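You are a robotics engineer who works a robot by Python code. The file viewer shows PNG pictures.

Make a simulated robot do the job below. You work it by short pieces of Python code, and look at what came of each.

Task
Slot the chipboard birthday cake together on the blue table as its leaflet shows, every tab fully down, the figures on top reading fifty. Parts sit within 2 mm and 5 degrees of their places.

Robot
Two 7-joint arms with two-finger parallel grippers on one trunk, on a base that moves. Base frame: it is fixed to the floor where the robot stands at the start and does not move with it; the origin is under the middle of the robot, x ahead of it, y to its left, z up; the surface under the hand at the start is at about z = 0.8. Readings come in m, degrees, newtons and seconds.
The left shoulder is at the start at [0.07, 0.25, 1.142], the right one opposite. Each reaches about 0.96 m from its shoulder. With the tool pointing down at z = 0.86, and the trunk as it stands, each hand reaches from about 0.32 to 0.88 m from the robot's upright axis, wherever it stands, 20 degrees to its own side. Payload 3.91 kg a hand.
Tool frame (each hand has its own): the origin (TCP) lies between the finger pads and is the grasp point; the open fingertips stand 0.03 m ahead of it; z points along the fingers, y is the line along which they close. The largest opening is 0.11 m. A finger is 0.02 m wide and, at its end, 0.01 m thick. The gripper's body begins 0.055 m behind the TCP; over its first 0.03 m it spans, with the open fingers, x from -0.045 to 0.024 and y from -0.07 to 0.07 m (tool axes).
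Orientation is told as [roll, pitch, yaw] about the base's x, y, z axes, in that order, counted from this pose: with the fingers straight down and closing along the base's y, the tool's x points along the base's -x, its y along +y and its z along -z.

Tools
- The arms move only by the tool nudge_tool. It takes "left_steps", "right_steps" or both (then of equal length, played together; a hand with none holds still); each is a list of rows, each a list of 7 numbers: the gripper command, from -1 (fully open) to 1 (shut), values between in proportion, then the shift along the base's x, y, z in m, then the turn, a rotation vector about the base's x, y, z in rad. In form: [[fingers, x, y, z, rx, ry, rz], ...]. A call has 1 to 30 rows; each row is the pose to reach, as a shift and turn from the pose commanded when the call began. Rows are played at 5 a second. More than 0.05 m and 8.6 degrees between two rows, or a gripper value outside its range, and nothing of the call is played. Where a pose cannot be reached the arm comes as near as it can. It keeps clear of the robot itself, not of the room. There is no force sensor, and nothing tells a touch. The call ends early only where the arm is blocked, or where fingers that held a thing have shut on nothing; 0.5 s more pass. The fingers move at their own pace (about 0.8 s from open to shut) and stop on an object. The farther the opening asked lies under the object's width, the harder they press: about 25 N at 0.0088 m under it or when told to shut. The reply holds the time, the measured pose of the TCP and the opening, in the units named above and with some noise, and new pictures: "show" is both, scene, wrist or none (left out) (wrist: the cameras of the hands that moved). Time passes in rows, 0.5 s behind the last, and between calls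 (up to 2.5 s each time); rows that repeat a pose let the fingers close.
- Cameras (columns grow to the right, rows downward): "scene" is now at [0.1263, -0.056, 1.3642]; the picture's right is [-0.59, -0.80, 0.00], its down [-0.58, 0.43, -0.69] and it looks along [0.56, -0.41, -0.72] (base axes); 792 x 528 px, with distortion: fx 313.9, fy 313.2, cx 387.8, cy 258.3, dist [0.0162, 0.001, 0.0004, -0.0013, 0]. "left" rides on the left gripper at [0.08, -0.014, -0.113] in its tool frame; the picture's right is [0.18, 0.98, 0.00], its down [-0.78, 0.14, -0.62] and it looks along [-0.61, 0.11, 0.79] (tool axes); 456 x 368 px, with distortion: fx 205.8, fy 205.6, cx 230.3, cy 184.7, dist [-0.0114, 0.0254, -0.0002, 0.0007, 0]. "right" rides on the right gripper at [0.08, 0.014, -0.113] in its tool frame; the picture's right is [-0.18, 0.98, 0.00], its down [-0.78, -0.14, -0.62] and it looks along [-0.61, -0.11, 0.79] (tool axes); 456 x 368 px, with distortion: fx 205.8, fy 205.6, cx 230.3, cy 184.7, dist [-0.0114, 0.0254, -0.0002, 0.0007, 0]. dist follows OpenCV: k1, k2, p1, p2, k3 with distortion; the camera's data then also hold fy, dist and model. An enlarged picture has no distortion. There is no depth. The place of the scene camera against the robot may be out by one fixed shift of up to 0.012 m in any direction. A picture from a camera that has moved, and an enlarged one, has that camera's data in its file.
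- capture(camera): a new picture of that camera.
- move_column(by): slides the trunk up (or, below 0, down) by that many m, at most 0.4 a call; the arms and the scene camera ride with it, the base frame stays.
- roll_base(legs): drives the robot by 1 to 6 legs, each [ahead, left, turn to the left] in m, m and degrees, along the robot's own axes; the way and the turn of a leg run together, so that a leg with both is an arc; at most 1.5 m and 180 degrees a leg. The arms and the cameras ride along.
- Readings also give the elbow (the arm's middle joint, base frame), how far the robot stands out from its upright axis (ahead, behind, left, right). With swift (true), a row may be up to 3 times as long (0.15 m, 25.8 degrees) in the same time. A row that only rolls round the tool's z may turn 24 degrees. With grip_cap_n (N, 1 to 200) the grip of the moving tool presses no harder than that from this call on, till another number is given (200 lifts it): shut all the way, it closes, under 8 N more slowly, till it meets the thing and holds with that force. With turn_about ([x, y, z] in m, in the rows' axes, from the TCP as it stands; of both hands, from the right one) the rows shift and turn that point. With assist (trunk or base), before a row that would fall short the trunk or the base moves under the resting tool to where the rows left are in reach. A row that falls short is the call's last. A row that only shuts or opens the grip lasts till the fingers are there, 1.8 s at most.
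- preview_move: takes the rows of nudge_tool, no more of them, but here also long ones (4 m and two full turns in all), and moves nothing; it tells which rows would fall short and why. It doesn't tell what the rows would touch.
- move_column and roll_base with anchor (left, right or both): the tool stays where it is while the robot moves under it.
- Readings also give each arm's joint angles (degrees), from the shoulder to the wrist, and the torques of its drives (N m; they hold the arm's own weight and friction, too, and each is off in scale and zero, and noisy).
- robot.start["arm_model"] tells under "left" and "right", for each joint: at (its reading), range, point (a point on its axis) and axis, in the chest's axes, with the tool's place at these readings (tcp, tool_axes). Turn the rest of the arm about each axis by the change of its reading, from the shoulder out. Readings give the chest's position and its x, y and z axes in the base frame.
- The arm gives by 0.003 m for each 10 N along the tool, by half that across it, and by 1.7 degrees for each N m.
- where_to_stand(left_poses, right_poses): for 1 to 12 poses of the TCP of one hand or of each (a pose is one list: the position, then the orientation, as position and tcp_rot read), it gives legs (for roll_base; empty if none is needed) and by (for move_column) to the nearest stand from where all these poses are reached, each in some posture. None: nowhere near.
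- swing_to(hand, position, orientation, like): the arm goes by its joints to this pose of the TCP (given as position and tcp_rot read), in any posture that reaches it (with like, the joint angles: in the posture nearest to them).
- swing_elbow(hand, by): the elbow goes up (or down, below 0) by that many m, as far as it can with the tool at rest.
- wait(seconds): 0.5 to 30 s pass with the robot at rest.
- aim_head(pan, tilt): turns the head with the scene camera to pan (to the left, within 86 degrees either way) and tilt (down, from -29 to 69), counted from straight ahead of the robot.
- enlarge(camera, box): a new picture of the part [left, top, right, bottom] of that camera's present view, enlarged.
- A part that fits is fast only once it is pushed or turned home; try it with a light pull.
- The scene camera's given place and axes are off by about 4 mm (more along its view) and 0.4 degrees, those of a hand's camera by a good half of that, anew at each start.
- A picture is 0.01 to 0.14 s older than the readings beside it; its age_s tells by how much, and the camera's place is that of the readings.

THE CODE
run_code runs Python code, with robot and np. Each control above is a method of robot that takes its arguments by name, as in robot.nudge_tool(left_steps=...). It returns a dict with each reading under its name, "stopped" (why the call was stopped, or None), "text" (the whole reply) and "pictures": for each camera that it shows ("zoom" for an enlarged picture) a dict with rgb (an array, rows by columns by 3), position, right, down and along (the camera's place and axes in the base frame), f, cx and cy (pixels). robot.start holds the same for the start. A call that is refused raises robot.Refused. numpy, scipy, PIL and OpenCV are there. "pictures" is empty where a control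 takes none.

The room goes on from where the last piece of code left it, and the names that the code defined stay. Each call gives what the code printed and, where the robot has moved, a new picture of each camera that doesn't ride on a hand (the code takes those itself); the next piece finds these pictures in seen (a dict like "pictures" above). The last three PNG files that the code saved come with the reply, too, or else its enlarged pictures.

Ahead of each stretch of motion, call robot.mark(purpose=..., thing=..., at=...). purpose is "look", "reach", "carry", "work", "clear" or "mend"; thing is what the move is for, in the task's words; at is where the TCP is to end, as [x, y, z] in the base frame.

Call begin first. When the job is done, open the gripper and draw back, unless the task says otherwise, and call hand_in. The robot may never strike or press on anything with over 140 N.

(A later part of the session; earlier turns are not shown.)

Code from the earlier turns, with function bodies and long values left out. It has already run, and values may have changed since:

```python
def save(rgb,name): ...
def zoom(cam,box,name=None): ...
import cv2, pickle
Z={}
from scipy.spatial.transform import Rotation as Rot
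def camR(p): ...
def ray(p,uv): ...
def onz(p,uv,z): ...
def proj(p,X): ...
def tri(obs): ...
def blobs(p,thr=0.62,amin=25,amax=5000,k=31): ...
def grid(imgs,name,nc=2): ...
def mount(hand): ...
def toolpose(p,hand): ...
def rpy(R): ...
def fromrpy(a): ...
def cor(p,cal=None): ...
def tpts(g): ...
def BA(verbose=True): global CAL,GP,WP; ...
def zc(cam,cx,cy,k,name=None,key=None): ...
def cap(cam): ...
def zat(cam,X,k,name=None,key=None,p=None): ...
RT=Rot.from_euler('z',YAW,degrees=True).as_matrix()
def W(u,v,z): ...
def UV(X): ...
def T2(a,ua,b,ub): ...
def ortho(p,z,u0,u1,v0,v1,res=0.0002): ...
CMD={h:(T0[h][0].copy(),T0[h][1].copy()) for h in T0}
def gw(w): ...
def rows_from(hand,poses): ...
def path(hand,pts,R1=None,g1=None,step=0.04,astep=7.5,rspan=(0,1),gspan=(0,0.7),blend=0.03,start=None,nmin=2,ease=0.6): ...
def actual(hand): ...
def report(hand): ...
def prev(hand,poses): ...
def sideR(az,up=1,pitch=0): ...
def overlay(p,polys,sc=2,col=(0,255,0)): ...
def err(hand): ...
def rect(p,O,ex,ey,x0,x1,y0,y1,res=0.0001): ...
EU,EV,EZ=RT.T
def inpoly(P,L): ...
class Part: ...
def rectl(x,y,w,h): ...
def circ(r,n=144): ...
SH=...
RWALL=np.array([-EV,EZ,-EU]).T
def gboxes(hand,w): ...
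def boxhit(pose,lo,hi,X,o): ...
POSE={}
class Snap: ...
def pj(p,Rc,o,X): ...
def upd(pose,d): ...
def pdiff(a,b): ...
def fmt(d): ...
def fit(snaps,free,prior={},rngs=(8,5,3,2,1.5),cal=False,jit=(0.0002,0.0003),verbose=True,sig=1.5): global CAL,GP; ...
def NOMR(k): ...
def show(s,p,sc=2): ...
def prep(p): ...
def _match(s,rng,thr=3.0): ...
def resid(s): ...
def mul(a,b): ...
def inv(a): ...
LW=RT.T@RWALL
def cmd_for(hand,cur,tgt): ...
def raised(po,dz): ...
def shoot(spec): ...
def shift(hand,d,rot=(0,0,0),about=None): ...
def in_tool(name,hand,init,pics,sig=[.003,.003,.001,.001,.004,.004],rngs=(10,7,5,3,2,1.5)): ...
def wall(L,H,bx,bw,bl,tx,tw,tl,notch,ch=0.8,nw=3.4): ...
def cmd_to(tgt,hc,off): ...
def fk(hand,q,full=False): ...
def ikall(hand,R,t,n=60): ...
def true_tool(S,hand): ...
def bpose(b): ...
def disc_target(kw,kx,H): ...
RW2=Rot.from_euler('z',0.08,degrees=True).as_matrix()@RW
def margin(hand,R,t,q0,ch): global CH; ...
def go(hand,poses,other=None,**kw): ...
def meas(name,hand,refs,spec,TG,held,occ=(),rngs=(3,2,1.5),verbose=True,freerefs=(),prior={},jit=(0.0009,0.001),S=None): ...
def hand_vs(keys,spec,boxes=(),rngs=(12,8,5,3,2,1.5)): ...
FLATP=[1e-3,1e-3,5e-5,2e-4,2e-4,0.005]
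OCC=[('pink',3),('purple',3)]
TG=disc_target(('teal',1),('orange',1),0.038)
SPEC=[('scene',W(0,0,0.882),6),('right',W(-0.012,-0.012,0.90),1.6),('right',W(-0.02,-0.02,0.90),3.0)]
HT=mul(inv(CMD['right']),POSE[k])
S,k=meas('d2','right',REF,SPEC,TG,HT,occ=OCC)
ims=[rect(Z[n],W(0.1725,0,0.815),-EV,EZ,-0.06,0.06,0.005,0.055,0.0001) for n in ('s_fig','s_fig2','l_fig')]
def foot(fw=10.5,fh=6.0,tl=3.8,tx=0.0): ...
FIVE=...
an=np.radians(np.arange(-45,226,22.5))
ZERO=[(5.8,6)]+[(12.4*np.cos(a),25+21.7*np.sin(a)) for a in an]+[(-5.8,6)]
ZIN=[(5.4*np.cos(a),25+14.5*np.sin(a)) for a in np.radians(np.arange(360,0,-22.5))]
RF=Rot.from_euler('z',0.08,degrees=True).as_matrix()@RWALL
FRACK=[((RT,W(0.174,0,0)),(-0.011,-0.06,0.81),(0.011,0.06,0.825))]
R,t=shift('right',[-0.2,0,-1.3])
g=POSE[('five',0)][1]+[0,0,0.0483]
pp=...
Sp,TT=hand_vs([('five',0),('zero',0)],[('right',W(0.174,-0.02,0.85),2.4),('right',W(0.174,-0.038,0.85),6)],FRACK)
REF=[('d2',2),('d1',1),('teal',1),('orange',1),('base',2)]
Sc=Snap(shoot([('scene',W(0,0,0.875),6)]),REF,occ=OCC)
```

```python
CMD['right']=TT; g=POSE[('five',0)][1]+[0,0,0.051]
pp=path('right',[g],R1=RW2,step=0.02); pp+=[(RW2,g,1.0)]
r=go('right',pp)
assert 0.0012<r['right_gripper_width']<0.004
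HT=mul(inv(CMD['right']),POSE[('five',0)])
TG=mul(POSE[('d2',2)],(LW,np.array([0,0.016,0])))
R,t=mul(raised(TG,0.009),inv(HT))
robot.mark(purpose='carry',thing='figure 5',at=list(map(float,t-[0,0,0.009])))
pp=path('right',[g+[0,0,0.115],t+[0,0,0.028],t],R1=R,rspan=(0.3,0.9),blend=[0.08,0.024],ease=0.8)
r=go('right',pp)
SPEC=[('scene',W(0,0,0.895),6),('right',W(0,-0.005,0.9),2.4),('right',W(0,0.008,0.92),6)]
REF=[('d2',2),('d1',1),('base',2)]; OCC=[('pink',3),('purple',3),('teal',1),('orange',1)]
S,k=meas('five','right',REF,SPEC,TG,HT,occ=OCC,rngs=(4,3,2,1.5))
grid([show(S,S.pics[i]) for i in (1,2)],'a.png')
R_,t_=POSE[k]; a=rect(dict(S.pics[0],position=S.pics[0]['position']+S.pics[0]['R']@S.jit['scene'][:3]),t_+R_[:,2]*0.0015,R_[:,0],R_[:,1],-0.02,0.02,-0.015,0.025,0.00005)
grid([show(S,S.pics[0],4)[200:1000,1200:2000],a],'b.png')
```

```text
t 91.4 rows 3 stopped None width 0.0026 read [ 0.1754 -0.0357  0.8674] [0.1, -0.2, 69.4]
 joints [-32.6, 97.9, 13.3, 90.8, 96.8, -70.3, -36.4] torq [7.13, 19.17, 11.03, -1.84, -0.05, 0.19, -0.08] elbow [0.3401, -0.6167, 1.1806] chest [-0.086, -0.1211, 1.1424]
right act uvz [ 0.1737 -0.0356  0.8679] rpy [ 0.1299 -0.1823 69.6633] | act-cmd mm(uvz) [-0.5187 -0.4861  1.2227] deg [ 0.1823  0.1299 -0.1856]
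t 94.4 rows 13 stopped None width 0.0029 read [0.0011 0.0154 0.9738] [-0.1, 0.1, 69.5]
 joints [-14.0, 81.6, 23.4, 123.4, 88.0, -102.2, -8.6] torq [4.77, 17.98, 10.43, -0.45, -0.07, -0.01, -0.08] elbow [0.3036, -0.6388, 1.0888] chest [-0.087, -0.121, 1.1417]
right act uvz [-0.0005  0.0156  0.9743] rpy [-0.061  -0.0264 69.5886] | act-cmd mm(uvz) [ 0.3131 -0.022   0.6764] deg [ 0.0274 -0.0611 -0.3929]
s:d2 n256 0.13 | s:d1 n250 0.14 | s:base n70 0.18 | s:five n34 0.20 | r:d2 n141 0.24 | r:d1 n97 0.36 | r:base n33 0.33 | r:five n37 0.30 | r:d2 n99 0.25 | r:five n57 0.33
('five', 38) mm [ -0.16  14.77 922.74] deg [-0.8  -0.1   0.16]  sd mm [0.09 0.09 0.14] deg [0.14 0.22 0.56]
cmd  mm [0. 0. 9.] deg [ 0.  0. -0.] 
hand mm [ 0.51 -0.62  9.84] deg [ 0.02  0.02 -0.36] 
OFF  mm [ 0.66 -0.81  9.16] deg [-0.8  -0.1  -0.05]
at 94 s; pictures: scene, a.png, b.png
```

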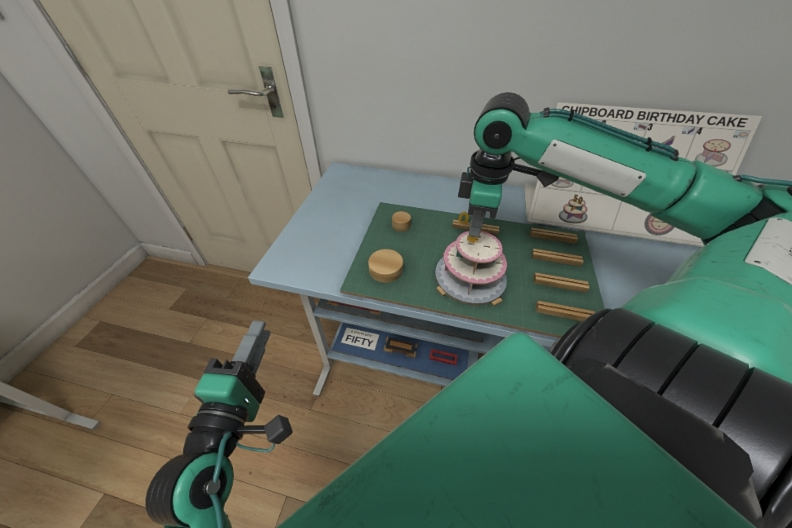

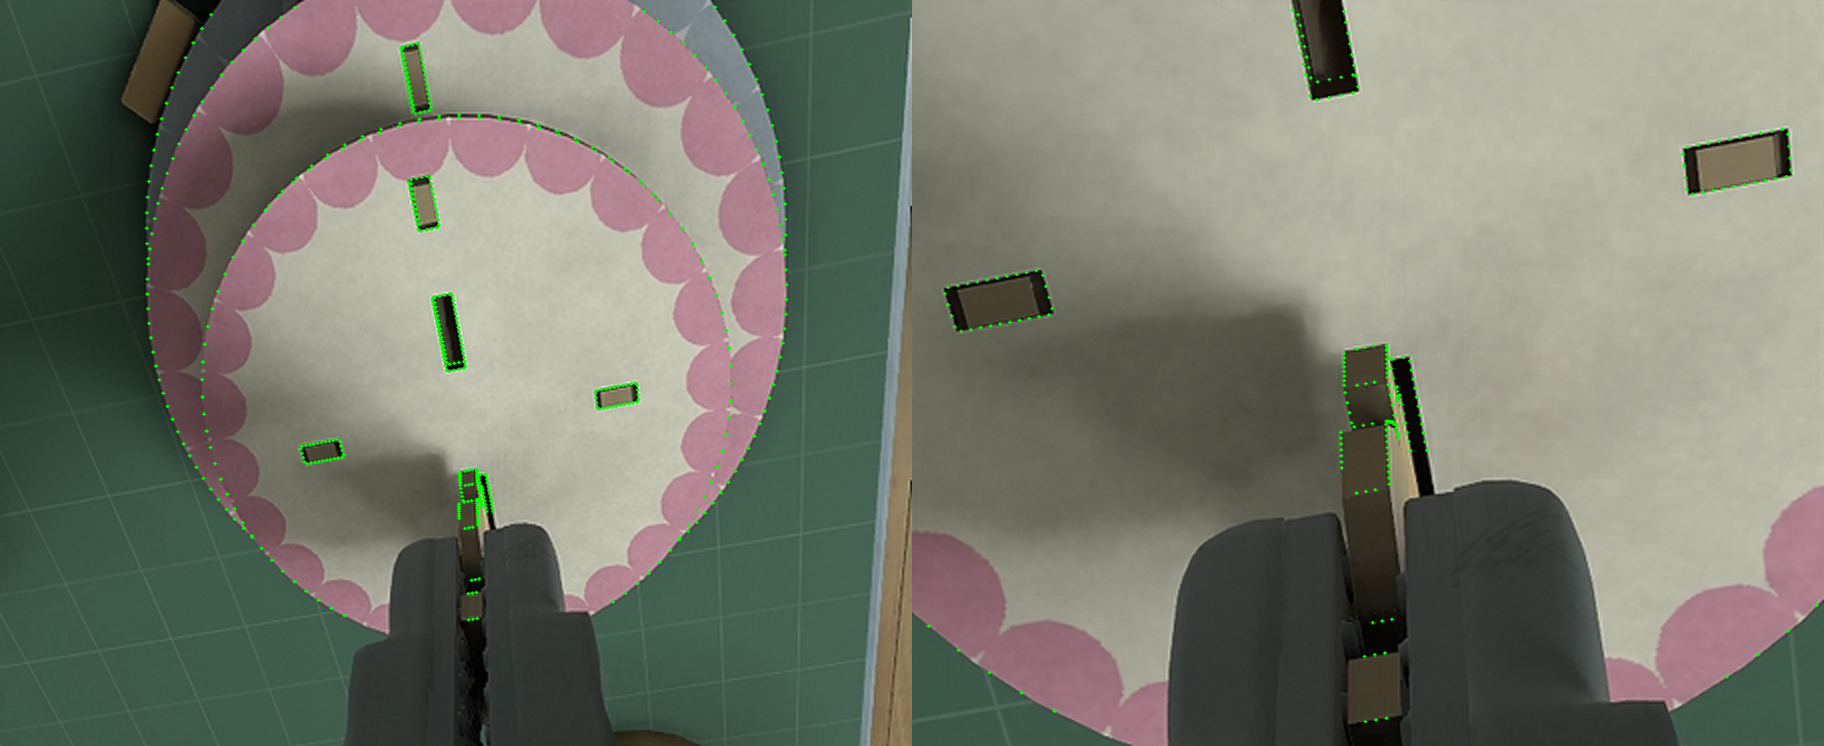

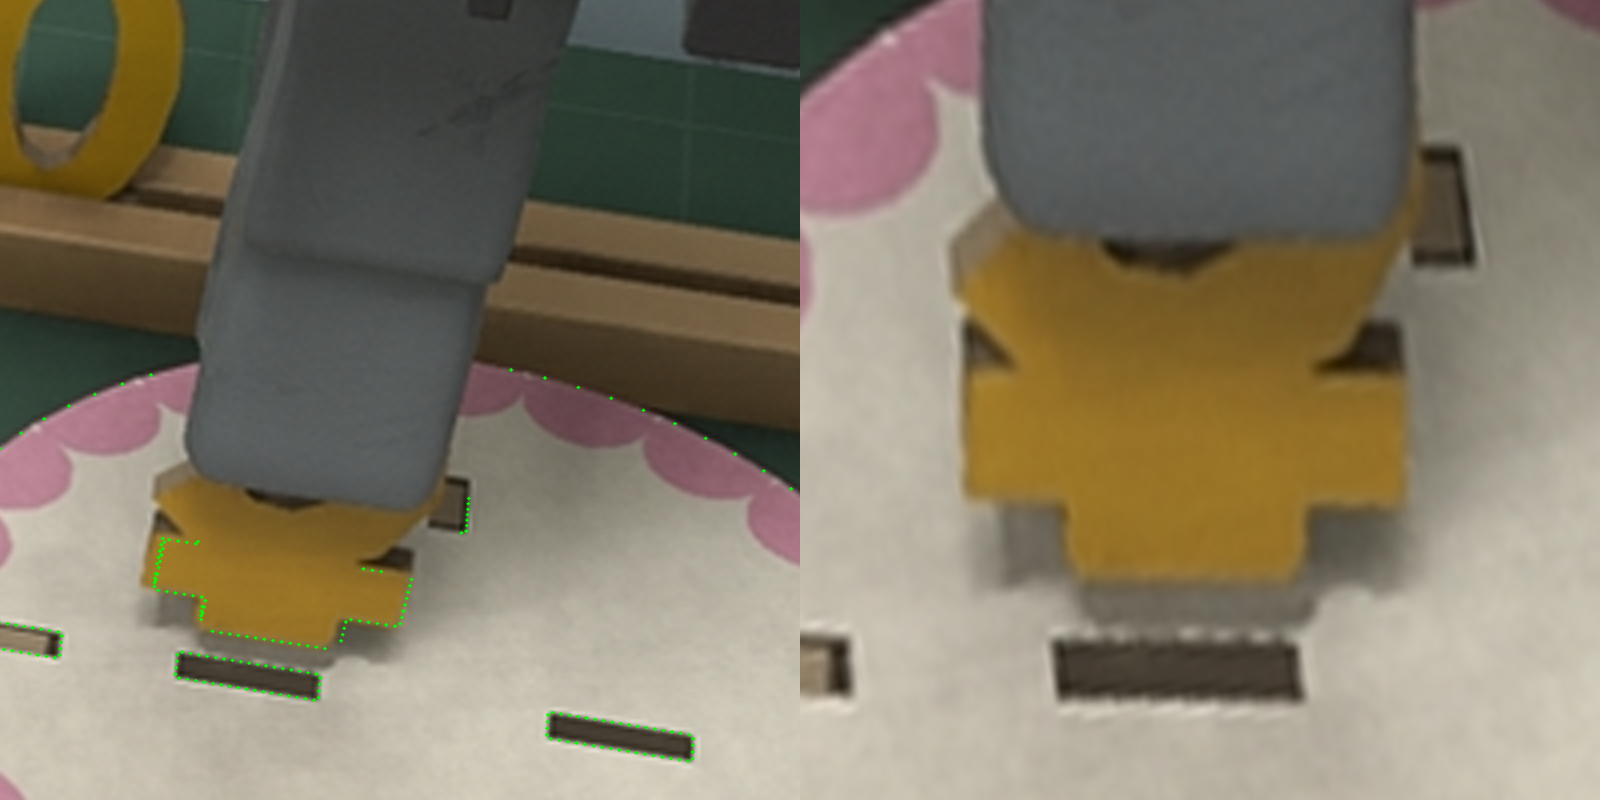

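```python
FIVE[0]=(6.4,6.5); FIVE[-1]=(-8.3,6.5); ZERO[0]=(6.3,6.5); ZERO[-1]=(-6.3,6.5)
SH['five']=Part([foot(11,6.5)+FIVE],-1.5,1.5,ds=0.4); SH['zero']=Part([foot(11,6.5)+ZERO,ZIN],-1.5,1.5,ds=0.4)
init=mul(true_tool(S,'right'),HT); POSE[k]=(init[0],POSE[k][1]+0.0006*EV)
FP=[.003,.003,.003,.002,.002,.002]
fit([S],[k],prior={k:(init,FP)},rngs=(3,2,1.5),jit=(0.0009,0.001),sig=1.0); print('OFF',fmt(pdiff(POSE[k],TG)))
grid([show(S,S.pics[0],4)[200:946,1200:2000],show(S,S.pics[2])],'a.png')
```

```text
s:d2 n256 0.13 | s:d1 n250 0.14 | s:base n70 0.18 | s:five n62 0.16 | r:d2 n141 0.24 | r:d1 n97 0.31 | r:base n33 0.38 | r:five n54 0.37 | r:d2 n99 0.26 | r:five n86 0.36
('five', 38) mm [ -0.12  15.34 922.67] deg [-0.07  0.03 -0.12]  sd mm [0.04 0.06 0.09] deg [0.09 0.09 0.11]
OFF mm [ 0.71 -0.24  9.1 ] deg [-0.07  0.03 -0.33]
at 94 s; pictures: a.png
```

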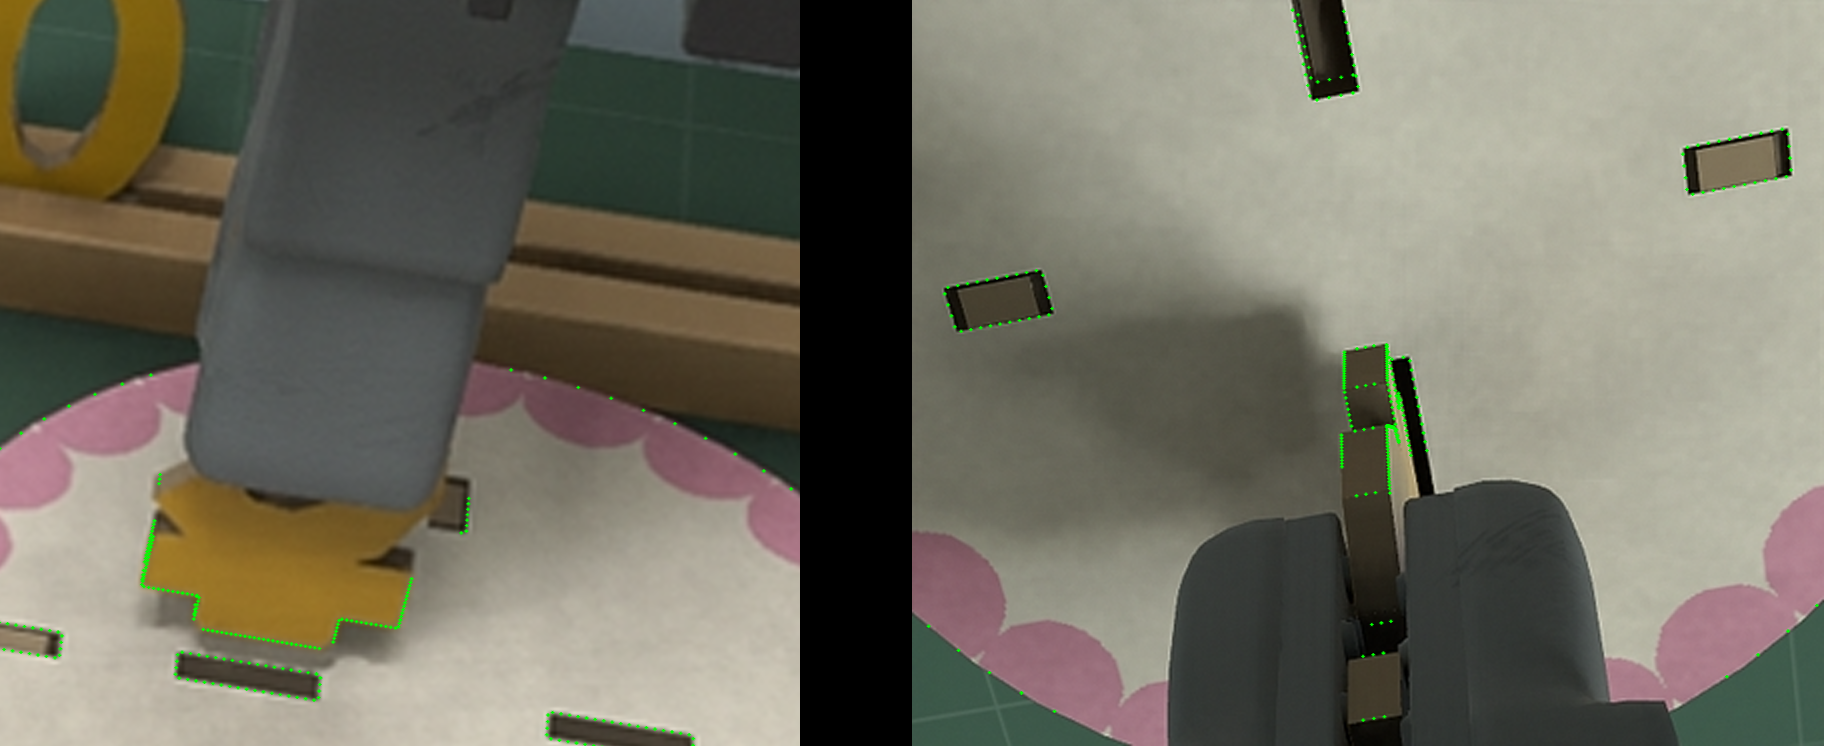

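```python
def measf(name,TG,HT,rngs=(3,2)):
    S,k=meas(name,'right',REF,SPEC,TG,HT,occ=OCC,rngs=rngs,verbose=False)
    init=mul(true_tool(S,'right'),HT)
    fit([S],[k],prior={k:(init,FP)},rngs=(3,2,1.5),jit=(0.0009,0.001),sig=1.0); print('OFF*',fmt(pdiff(POSE[k],TG)))
    return S,k
CMD['right']=true_tool(S,'right'); HT=mul(inv(CMD['right']),POSE[k])
R,t=shift('right',[-0.75,0.25,-4.3],rot=(0,0,0.25))
r=go('right',path('right',[t],R1=R,nmin=2))
S,k=measf('five',TG,HT)
grid([show(S,S.pics[0],4)[200:946,1200:2000],show(S,S.pics[2])],'a.png')
```

```text
t 95.3 rows 2 stopped None width 0.0029 read [0.0002 0.0164 0.9686] [-0.1, 0.1, 70.1]
 joints [-14.3, 81.3, 23.1, 123.5, 87.5, -101.9, -9.2] torq [4.5, 17.93, 10.72, 0.09, -0.05, 0.05, -0.1] elbow [0.3024, -0.6391, 1.0871] chest [-0.0871, -0.121, 1.1417]
right act uvz [-0.0003  0.0151  0.9689] rpy [ 0.0878  0.1415 70.1247] | act-cmd mm(uvz) [ 0.7771 -0.1105 -1.2022] deg [-0.1708  0.0725  0.2581]
cmd  mm [-0.04  0.01  4.8 ] deg [-0.07  0.03 -0.08] 
hand mm [-0.39 -0.11  4.72] deg [-0.19  0.16  0.21] 
OFF  mm [-0.43 -0.18  4.75] deg [-0.35  0.13  0.48]
s:d2 n215 0.11 | s:d1 n252 0.14 | s:base n67 0.17 | s:five n30 0.21 | r:d2 n132 0.21 | r:d1 n93 0.32 | r:base n30 0.10 | r:five n81 0.34 | r:d2 n80 0.25 | r:five n113 0.34
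('five', 39) mm [ -1.22  15.43 918.32] deg [-0.23  0.12  0.45]  sd mm [0.05 0.07 0.13] deg [0.1  0.06 0.11]
OFF* mm [-0.39 -0.15  4.74] deg [-0.23  0.12  0.23]
at 95 s; pictures: scene, a.png
```

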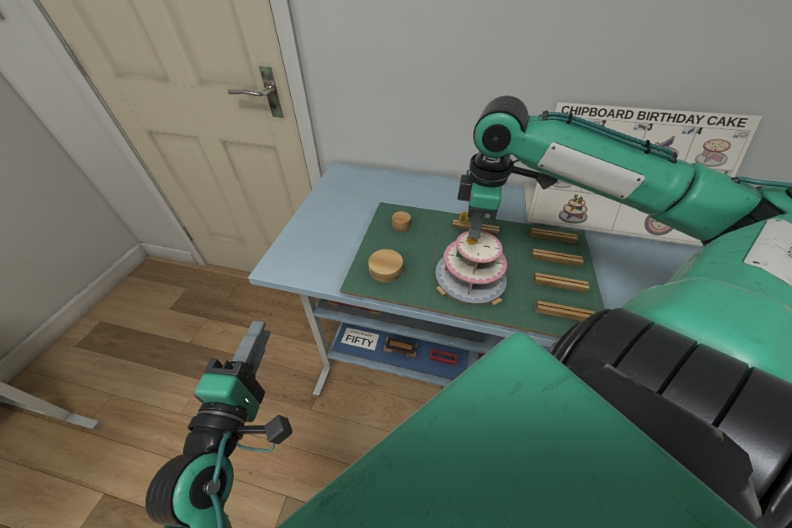

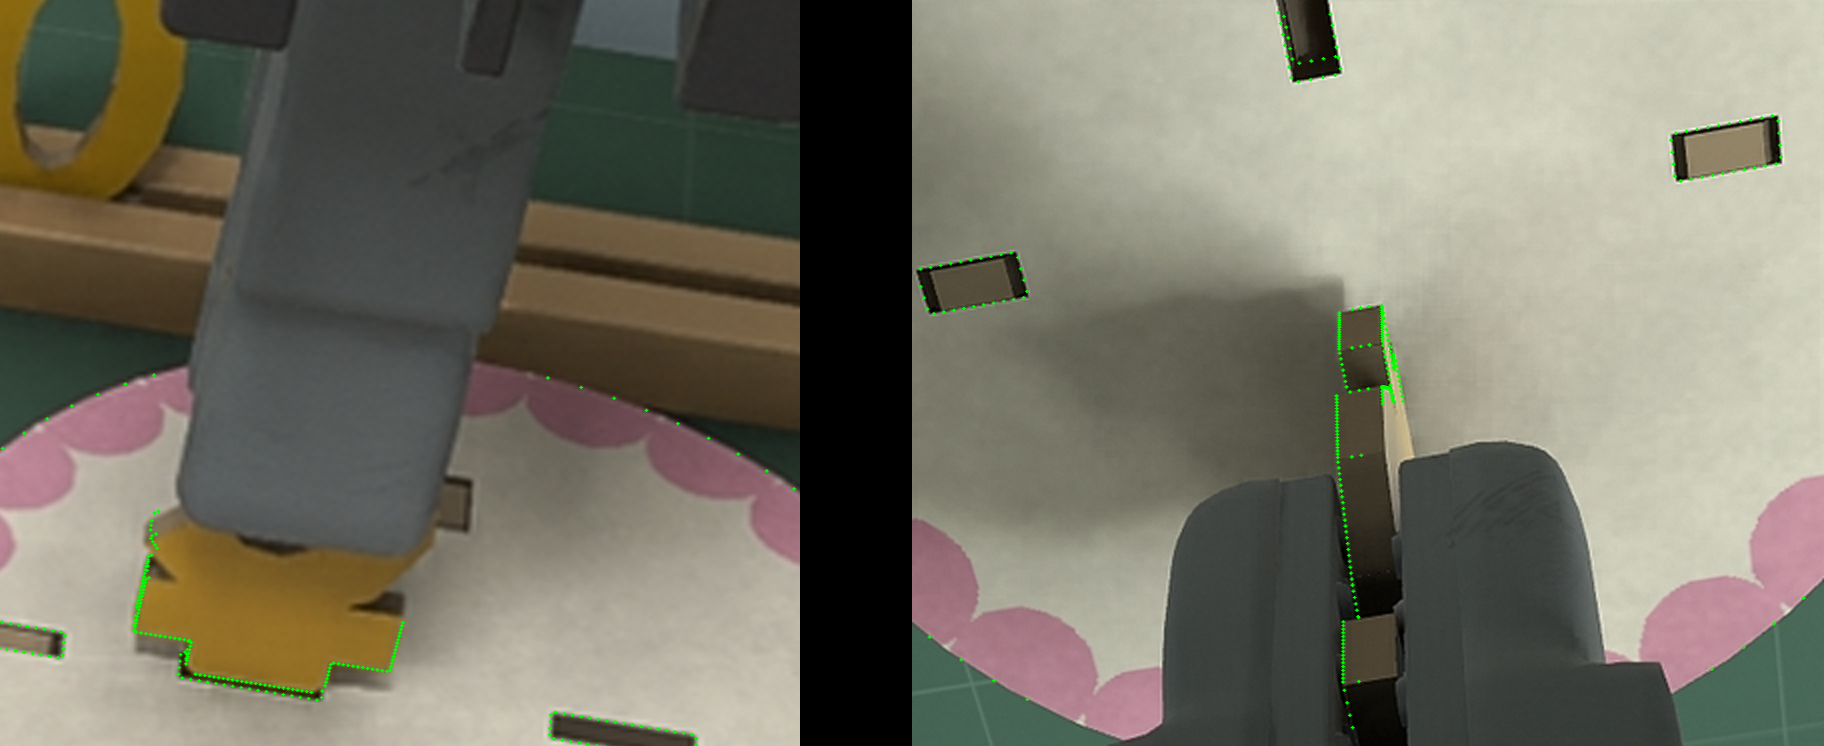

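```python
r=go('right',[(*shift('right',[0.42,0.15,-0.45]),1.0)])
S,k=measf('five',TG,HT)
grid([show(S,S.pics[0],4)[200:946,1200:2000],overlay(S.pics[2],[])],'a.png')
```

```text
t 95.5 rows 1 stopped None width 0.0029 read [0.0005 0.0163 0.9686] [-0.1, 0.1, 70.0]
 joints [-14.3, 81.3, 23.1, 123.5, 87.5, -101.9, -9.2] torq [5.13, 18.27, 9.93, -0.07, -0.12, 0.05, -0.11] elbow [0.3024, -0.6391, 1.0871] chest [-0.087, -0.1211, 1.1417]
right act uvz [-0.0001  0.0149  0.9689] rpy [ 0.0788  0.1362 70.1027] | act-cmd mm(uvz) [ 0.5684 -0.4084 -0.7427] deg [-0.1655  0.0636  0.2361]
cmd  mm [0.38 0.16 4.35] deg [-0.07  0.03 -0.08] 
hand mm [ 0.22 -0.58  3.87] deg [-0.19  0.17  0.19] 
OFF  mm [ 0.19 -0.66  3.86] deg [-0.38  0.17  0.25]
s:d2 n217 0.12 | s:d1 n251 0.15 | s:base n67 0.17 | s:five n40 0.20 | r:d2 n133 0.23 | r:d1 n93 0.40 | r:base n30 0.16 | r:five n76 0.46 | r:d2 n90 0.31 | r:five n117 0.41
('five', 40) mm [ -0.63  14.97 917.45] deg [-0.24  0.15  0.42]  sd mm [0.04 0.07 0.11] deg [0.1  0.06 0.11]
OFF* mm [ 0.2  -0.61  3.87] deg [-0.24  0.15  0.2 ]
at 96 s; pictures: scene, a.png
```

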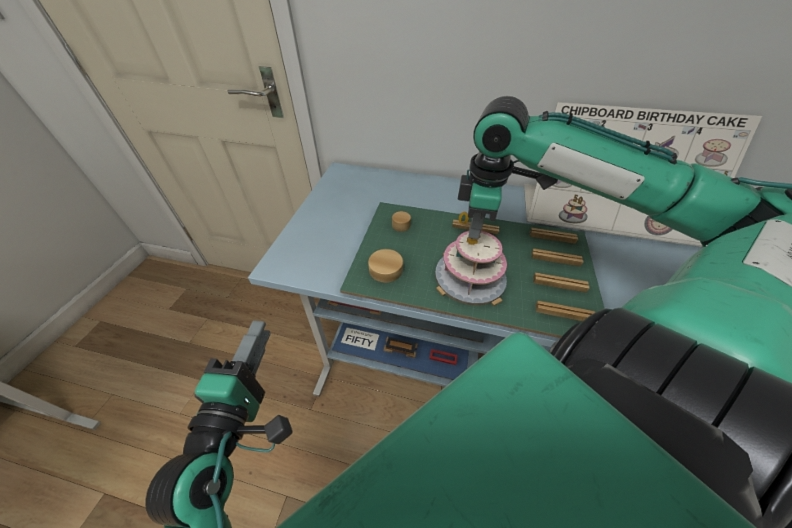

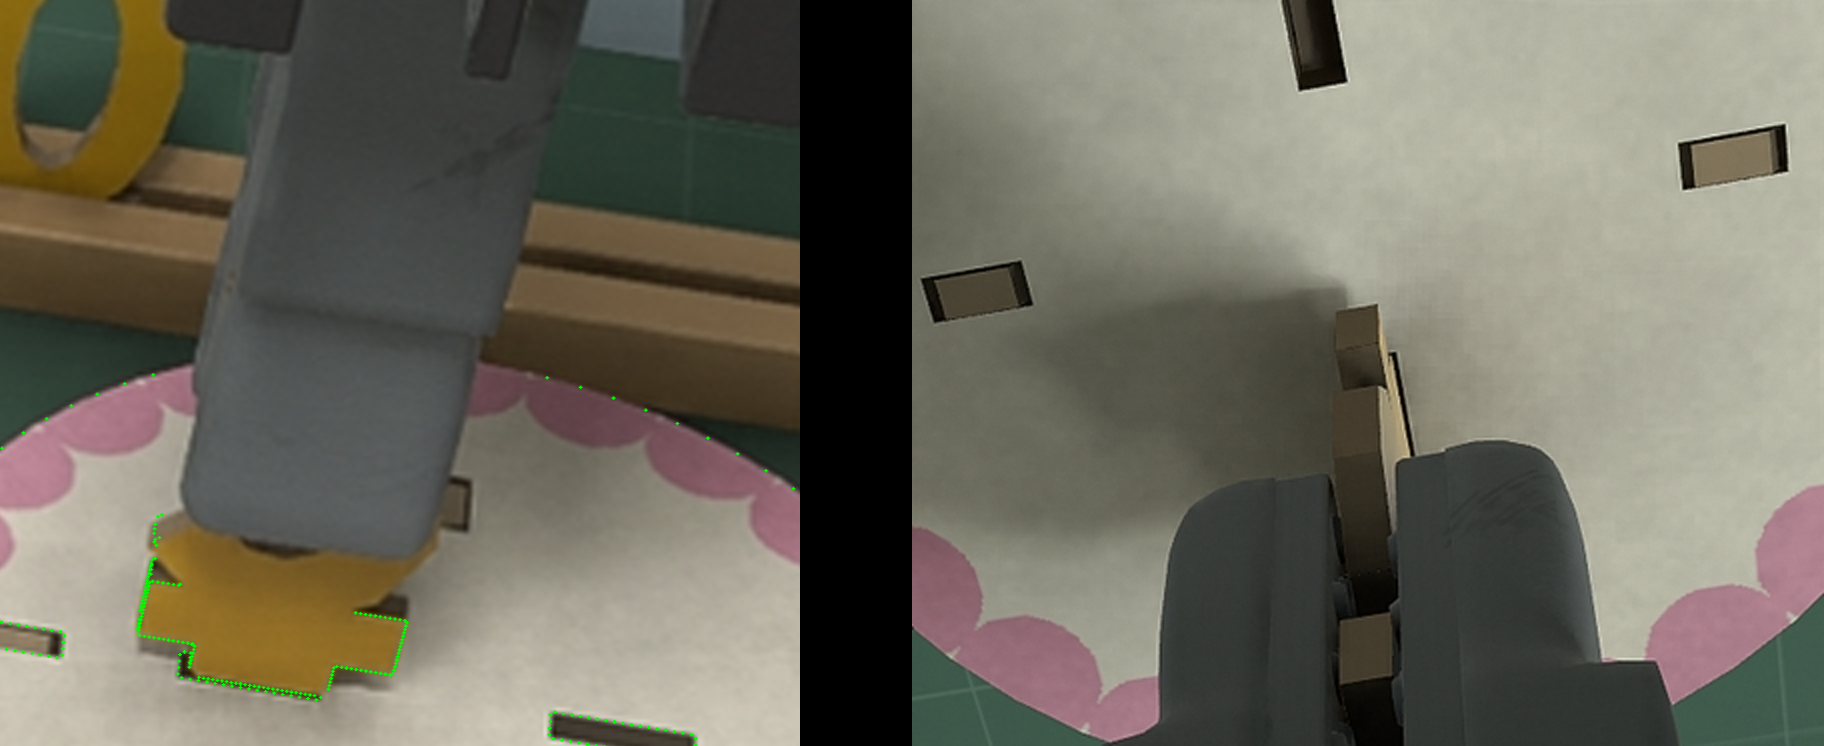

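```python
robot.mark(purpose='work',thing='figure 5',at=list(map(float,CMD['right'][1]-[0,0,0.004])))
r=go('right',[(*shift('right',[-0.18,0.45,-z]),1.0) for z in (0.2,1.4,3.2)])
S,k=measf('five',TG,HT)
grid([show(S,S.pics[0],4)[200:946,1200:2000],overlay(S.pics[2],[])],'a.png')
```

```text
t 96.6 rows 3 stopped None width 0.0029 read [-0.0004  0.0158  0.966 ] [-0.1, 0.1, 70.0]
 joints [-14.4, 81.2, 22.8, 123.6, 87.2, -101.6, -9.1] torq [4.53, 18.15, 10.02, -0.32, -0.08, 0.01, -0.12] elbow [0.3016, -0.6381, 1.0836] chest [-0.087, -0.121, 1.1417]
right act uvz [-0.0015  0.0158  0.9669] rpy [ 0.0374  0.0786 69.9864] | act-cmd mm(uvz) [-0.6777 -0.0021  0.4479] deg [-0.1077  0.0225  0.1199]
cmd  mm [0.2  0.61 1.15] deg [-0.07  0.03 -0.08] 
hand mm [-0.16 -0.1   1.29] deg [-0.15  0.17  0.08] 
OFF  mm [-0.2  -0.22  1.35] deg [-0.35  0.08  0.32]
s:d2 n236 0.20 | s:d1 n252 0.19 | s:base n69 0.21 | s:five n32 0.34 | r:d2 n141 0.19 | r:d1 n93 0.51 | r:base n29 0.32 | r:five n51 0.39 | r:d2 n90 0.25 | r:five n80 0.27
('five', 41) mm [ -1.    15.42 914.95] deg [-0.22  0.15  0.3 ]  sd mm [0.05 0.08 0.14] deg [0.09 0.09 0.11]
OFF* mm [-0.18 -0.16  1.37] deg [-0.22  0.15  0.09]
at 97 s; pictures: scene, a.png
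```

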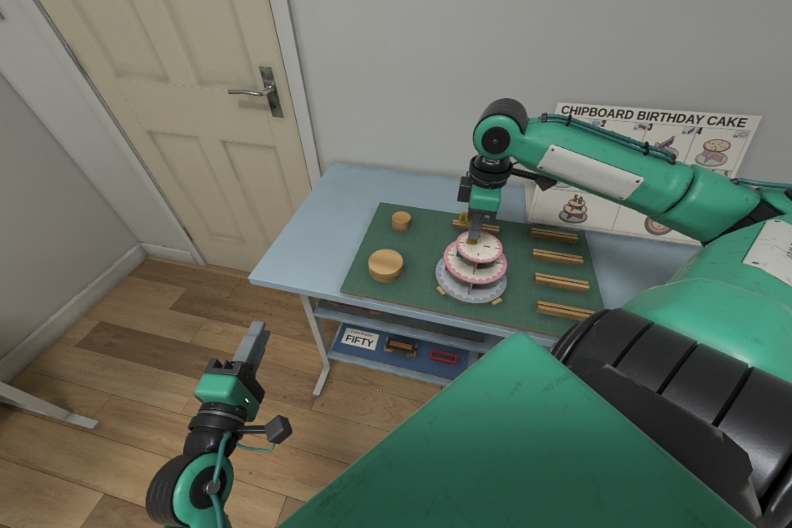

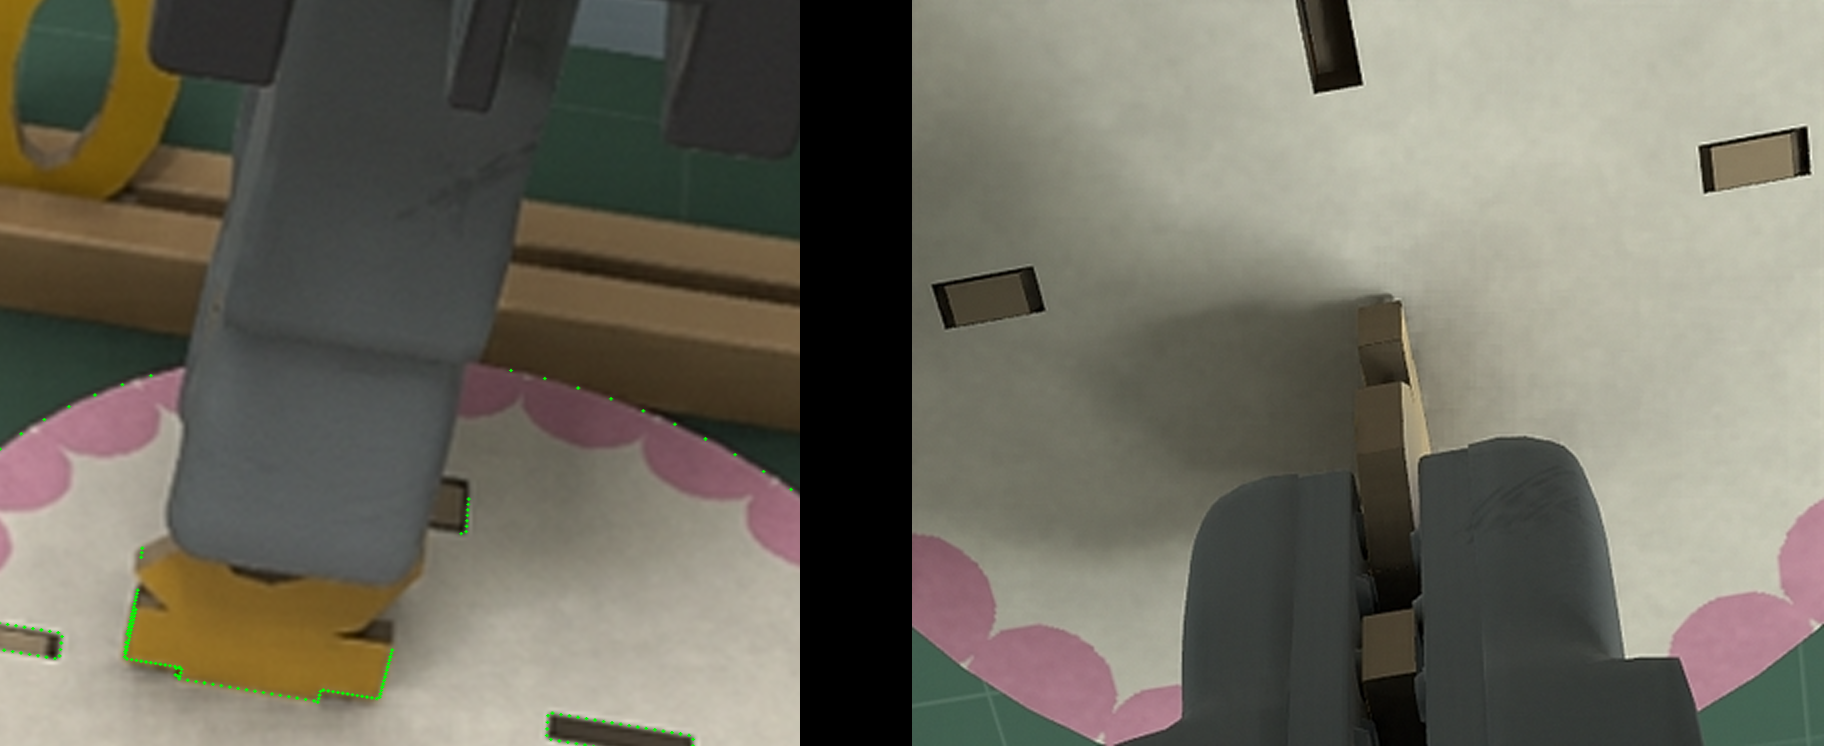

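```python
r=go('right',[(*shift('right',[0,0,-z]),1.0) for z in (1.4,2.6)])
S,k=measf('five',TG,HT)
assert abs(pdiff(POSE[k],TG)[2])<0.0005
POSE[('five',1)]=POSE[k]
R,t=shift('right',[0,0,0.9])
robot.mark(purpose='clear',thing='figure 5',at=list(map(float,t+[0,0,0.04])))
r=go('right',[(R,t,1.0),(R,t,gw(0.026))])
g=POSE[('zero',0)][1]+[0,0,0.051]
robot.mark(purpose='reach',thing='figure 0',at=list(map(float,g)))
pp=path('right',[t+[0,0,0.06],g+[0,0,0.135],g+[0,0,0.038]],R1=RW2,rspan=(0.2,0.9),blend=[0.028,0.06],ease=0.75)
r=go('right',pp)
Sp,TT=hand_vs([('zero',0)],[('right',W(0.174,0.032,0.85),5)],FRACK,rngs=(14,10,6,3,2,1.5))
Sc=Snap(shoot([('scene',W(0,0,0.895),6)]),REF+[('five',1)],occ=OCC)
fit([Sc],[],rngs=(8,4,2),jit=(0.0009,0.001),sig=1.0,verbose=False)
fit([Sc],REF[:2]+[('five',1)],prior={**{kk:(POSE[kk],FLATP) for kk in REF[:2]},('five',1):(TG,[3e-4,1e-3,1e-4,0.02,0.1,0.01])},rngs=(3,2,1.5),jit=(0.0009,0.001),sig=1.0)
grid([show(Sp,Sp.pics[0]),show(Sc,Sc.pics[0],3)[0:746,750:1750]],'a.png')
```

```text
t 97.0 rows 2 stopped None width 0.0029 read [0.0007 0.0159 0.9644] [-0.1, 0.1, 70.0]
 joints [-14.5, 81.2, 22.6, 123.5, 87.0, -101.4, -9.2] torq [3.9, 18.07, 9.15, -0.01, -0.15, -0.2, -0.09] elbow [0.3016, -0.6381, 1.0836] chest [-0.0872, -0.1209, 1.1418]
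right act uvz [-0.0022  0.0162  0.9653] rpy [ 0.0412  0.1139 70.0817] | act-cmd mm(uvz) [-1.4006  0.376   1.4977] deg [-0.1431  0.0261  0.2152]
cmd  mm [ 0.2   0.61 -1.45] deg [-0.07  0.03 -0.08] 
hand mm [-0.01  0.14  0.09] deg [-0.17  0.14  0.13] 
OFF  mm [ 0.15  0.09 -0.04] deg [-0.43  0.1  -0.47]
s:d2 n237 0.16 | s:d1 n252 0.15 | s:base n70 0.22 | s:five n28 0.28 | r:d2 n140 0.22 | r:d1 n93 0.41 | r:base n29 0.25 | r:five n52 0.57 | r:d2 n78 0.40 | r:five n112 0.31
('five', 42) mm [ -0.81  15.69 913.67] deg [-0.2   0.12  0.34]  sd mm [0.05 0.08 0.14] deg [0.1  0.07 0.11]
OFF* mm [0.02 0.11 0.09] deg [-0.2   0.12  0.13]
t 97.7 rows 2 stopped None width 0.0257 read [0.     0.014  0.9642] [0.0, 0.0, 70.0]
 joints [-14.5, 80.8, 22.8, 123.6, 87.0, -101.6, -9.3] torq [4.58, 18.37, 9.54, 0.17, 0.07, 0.09, -0.03] elbow [0.303, -0.6412, 1.0845] chest [-0.087, -0.1211, 1.1417]
right act uvz [-0.0015  0.0148  0.9645] rpy [ 0.1351 -0.0342 70.1214] | act-cmd mm(uvz) [-0.7044 -1.0024 -0.219 ] deg [0.0046 0.1205 0.255 ]
t 100.9 rows 14 stopped None width 0.0257 read [0.1762 0.035  0.9026] [0.0, 0.0, 70.1]
 joints [-42.6, 109.5, 21.0, 89.2, 105.6, -67.6, -32.9] torq [9.48, 15.53, 10.16, -2.42, 0.0, 0.04, -0.15] elbow [0.384, -0.5676, 1.2314] chest [-0.0862, -0.1205, 1.1413]
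right act uvz [0.1754 0.034  0.9038] rpy [ 0.0698  0.0522 70.0792] | act-cmd mm(uvz) [ 1.2598 -0.8897 -0.8902] deg [-0.0524  0.0696  0.23  ]
r:zero n285 0.18
jit mm [1.17 0.43 0.6 ] deg [-0.    0.02  0.  ] 
true tool [0.1743 0.0349 0.9036] [ 0.0876  0.0485 70.0927] true-cmd mm [ 0.17  0.02 -1.1 ] deg [-0.05  0.09  0.24]
s:d2 n240 0.11 | s:d1 n254 0.14 | s:base n66 0.17 | s:five n282 0.26
('d2', 2) mm [ -0.71  -0.55 913.58] deg [-0.    0.    0.25]  sd mm [0.16 0.1  0.05] deg [0.01 0.01 0.12]
('d1', 1) mm [ -0.85  -0.22 871.59] deg [-0.03  0.    0.18]  sd mm [0.14 0.09 0.05] deg [0.01 0.01 0.09]
('five', 1) mm [ -0.8   15.38 913.58] deg [-0.38 -0.18  0.27]  sd mm [0.18 0.12 0.1 ] deg [0.18 0.21 0.38]
at 101 s; pictures: scene, a.png
```

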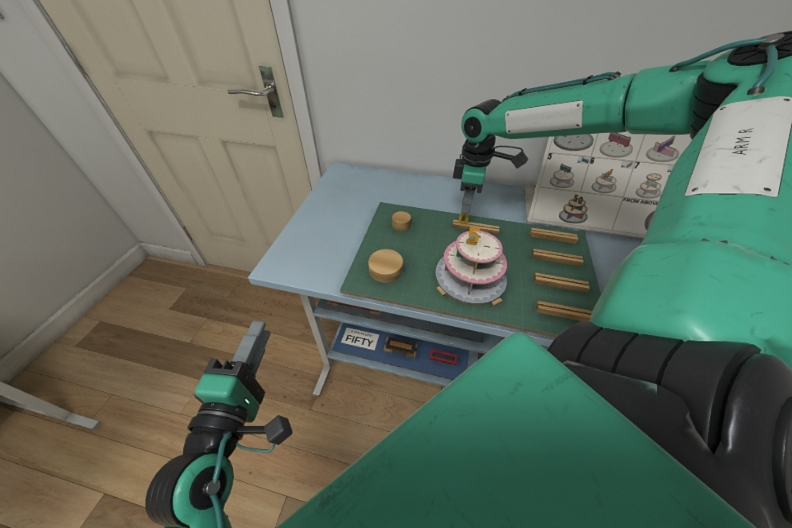

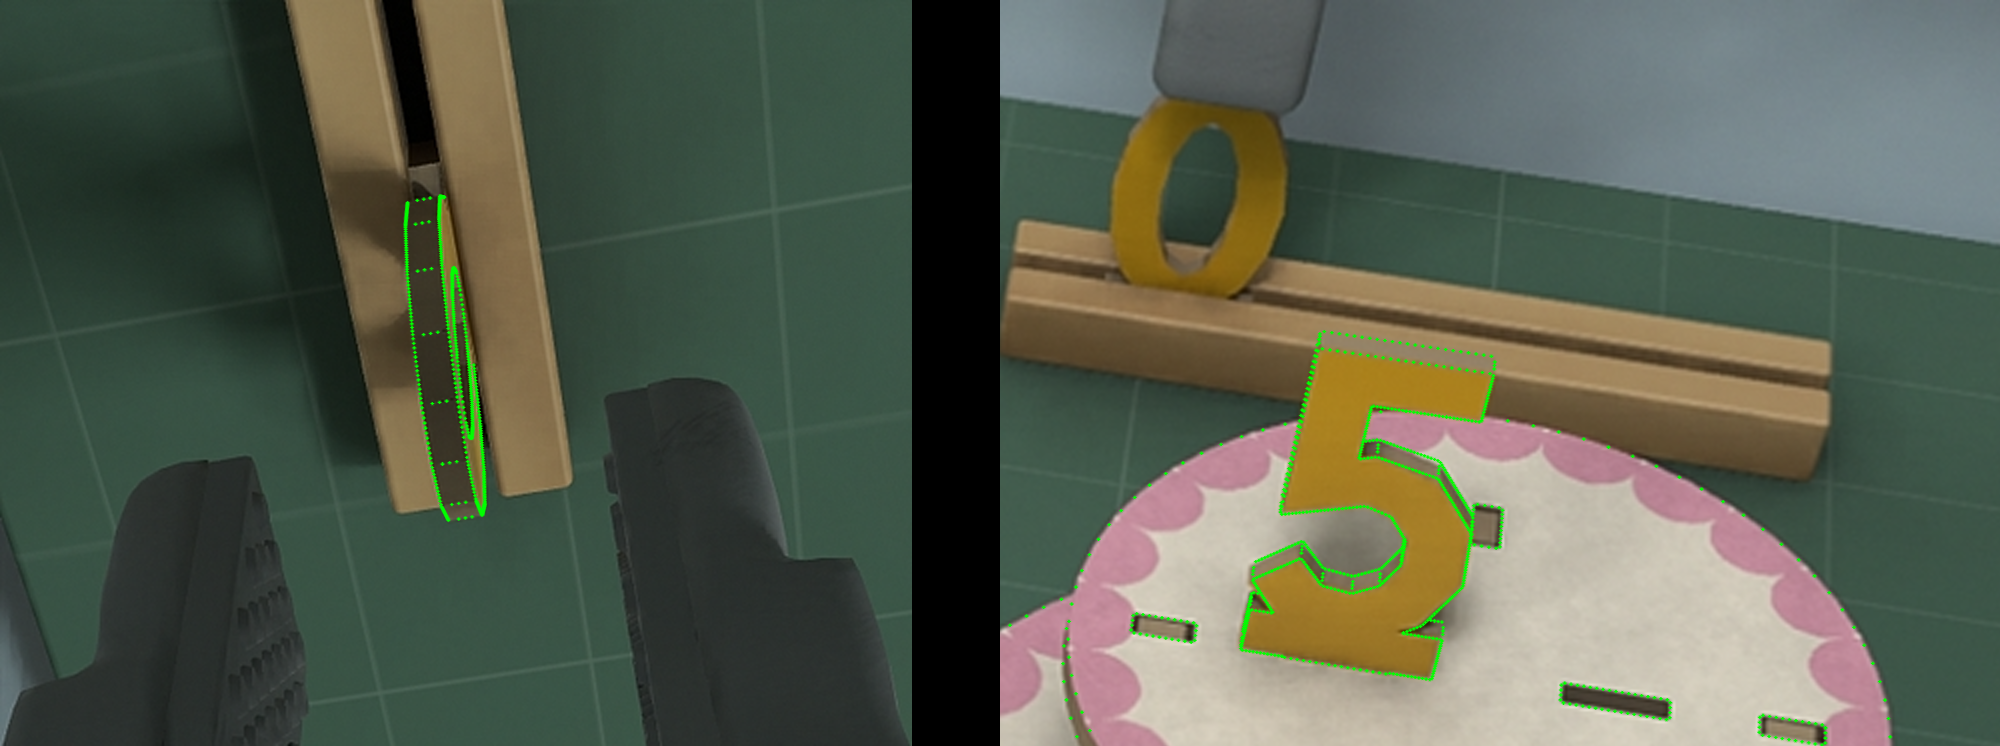

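```python
CMD['right']=(Rot.from_euler('z',0.1,degrees=True).as_matrix()@CMD['right'][0],TT[1])
pp=path('right',[g],R1=RW2,step=0.02); pp+=[(RW2,g,1.0)]
r=go('right',pp)
assert 0.0012<r['right_gripper_width']<0.004
HT=mul(inv(CMD['right']),POSE[('zero',0)])
TG=mul(POSE[('d2',2)],(LW,np.array([0,-0.016,0])))
R,t=mul(raised(TG,0.008),inv(HT))
robot.mark(purpose='carry',thing='figure 0',at=list(map(float,t-[0,0,0.008])))
pp=path('right',[g+[0,0,0.105],t+EU*0.07-EV*0.003+[0,0,0.028],t+[0,0,0.025],t],R1=R,rspan=(0.3,0.9),blend=[0.075,0.035,0.022],ease=0.8)
r=go('right',pp)
SPEC=[('scene',W(0,0,0.895),6),('right',W(0,-0.018,0.9),2.2),('right',W(0,-0.018,0.92),6),('right',W(0,-0.015,0.915),4)]
OCC=OCC+[('five',1)]
S,k=measf('zero',TG,HT,rngs=(4,3,2))
grid([show(S,S.pics[0],4)[200:946,1350:2150],show(S,S.pics[2])],'a.png')
```

```text
t 102.2 rows 3 stopped None width 0.0026 read [0.1745 0.0345 0.8669] [-0.2, 0.0, 70.0]
 joints [-47.9, 110.2, 21.1, 88.7, 105.5, -62.3, -32.7] torq [9.26, 13.88, 9.4, -2.39, -0.14, 0.11, -0.17] elbow [0.3899, -0.5633, 1.2225] chest [-0.0864, -0.1204, 1.1413]
right act uvz [0.1739 0.0341 0.8665] rpy [-0.2411 -0.1541 69.9931] | act-cmd mm(uvz) [-0.1518 -0.7589 -0.2228] deg [ 0.1547 -0.2407  0.1436]
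t 105.4 rows 14 stopped None width 0.0026 read [-0.0004 -0.0157  0.9731] [-0.1, 0.1, 70.1]
 joints [-26.0, 75.8, 38.9, 124.9, 85.9, -107.1, -13.1] torq [4.17, 17.02, 9.85, 0.34, -0.05, -0.05, -0.11] elbow [0.274, -0.6493, 1.059] chest [-0.086, -0.1197, 1.1415]
right act uvz [-0.0003 -0.0158  0.9735] rpy [-0.1095 -0.0889 70.0679] | act-cmd mm(uvz) [0.3157 0.7673 0.8744] deg [ 0.0911 -0.1094  0.0506]
cmd  mm [0. 0. 8.] deg [0. 0. 0.] 
hand mm [-0.22 -0.81  9.17] deg [ 0.07 -0.01  0.12] 
OFF  mm [-0.05 -0.16  8.24] deg [-0.06 -0.07  0.52]
s:d2 n240 0.13 | s:d1 n254 0.13 | s:base n69 0.14 | s:zero n67 0.14 | r:d2 n128 0.21 | r:d1 n81 0.30 | r:base n67 0.19 | r:zero n65 0.32 | r:d2 n88 0.23 | r:zero n139 0.32 | r:d2 n147 0.18 | r:d1 n27 0.25 | r:zero n97 0.22
('zero', 43) mm [ -0.64 -16.69 921.78] deg [ 0.03 -0.02  0.42]  sd mm [0.04 0.06 0.08] deg [0.11 0.06 0.11]
OFF* mm [-0.   -0.14  8.2 ] deg [ 0.03 -0.02  0.17]
at 105 s; pictures: scene, a.png
```

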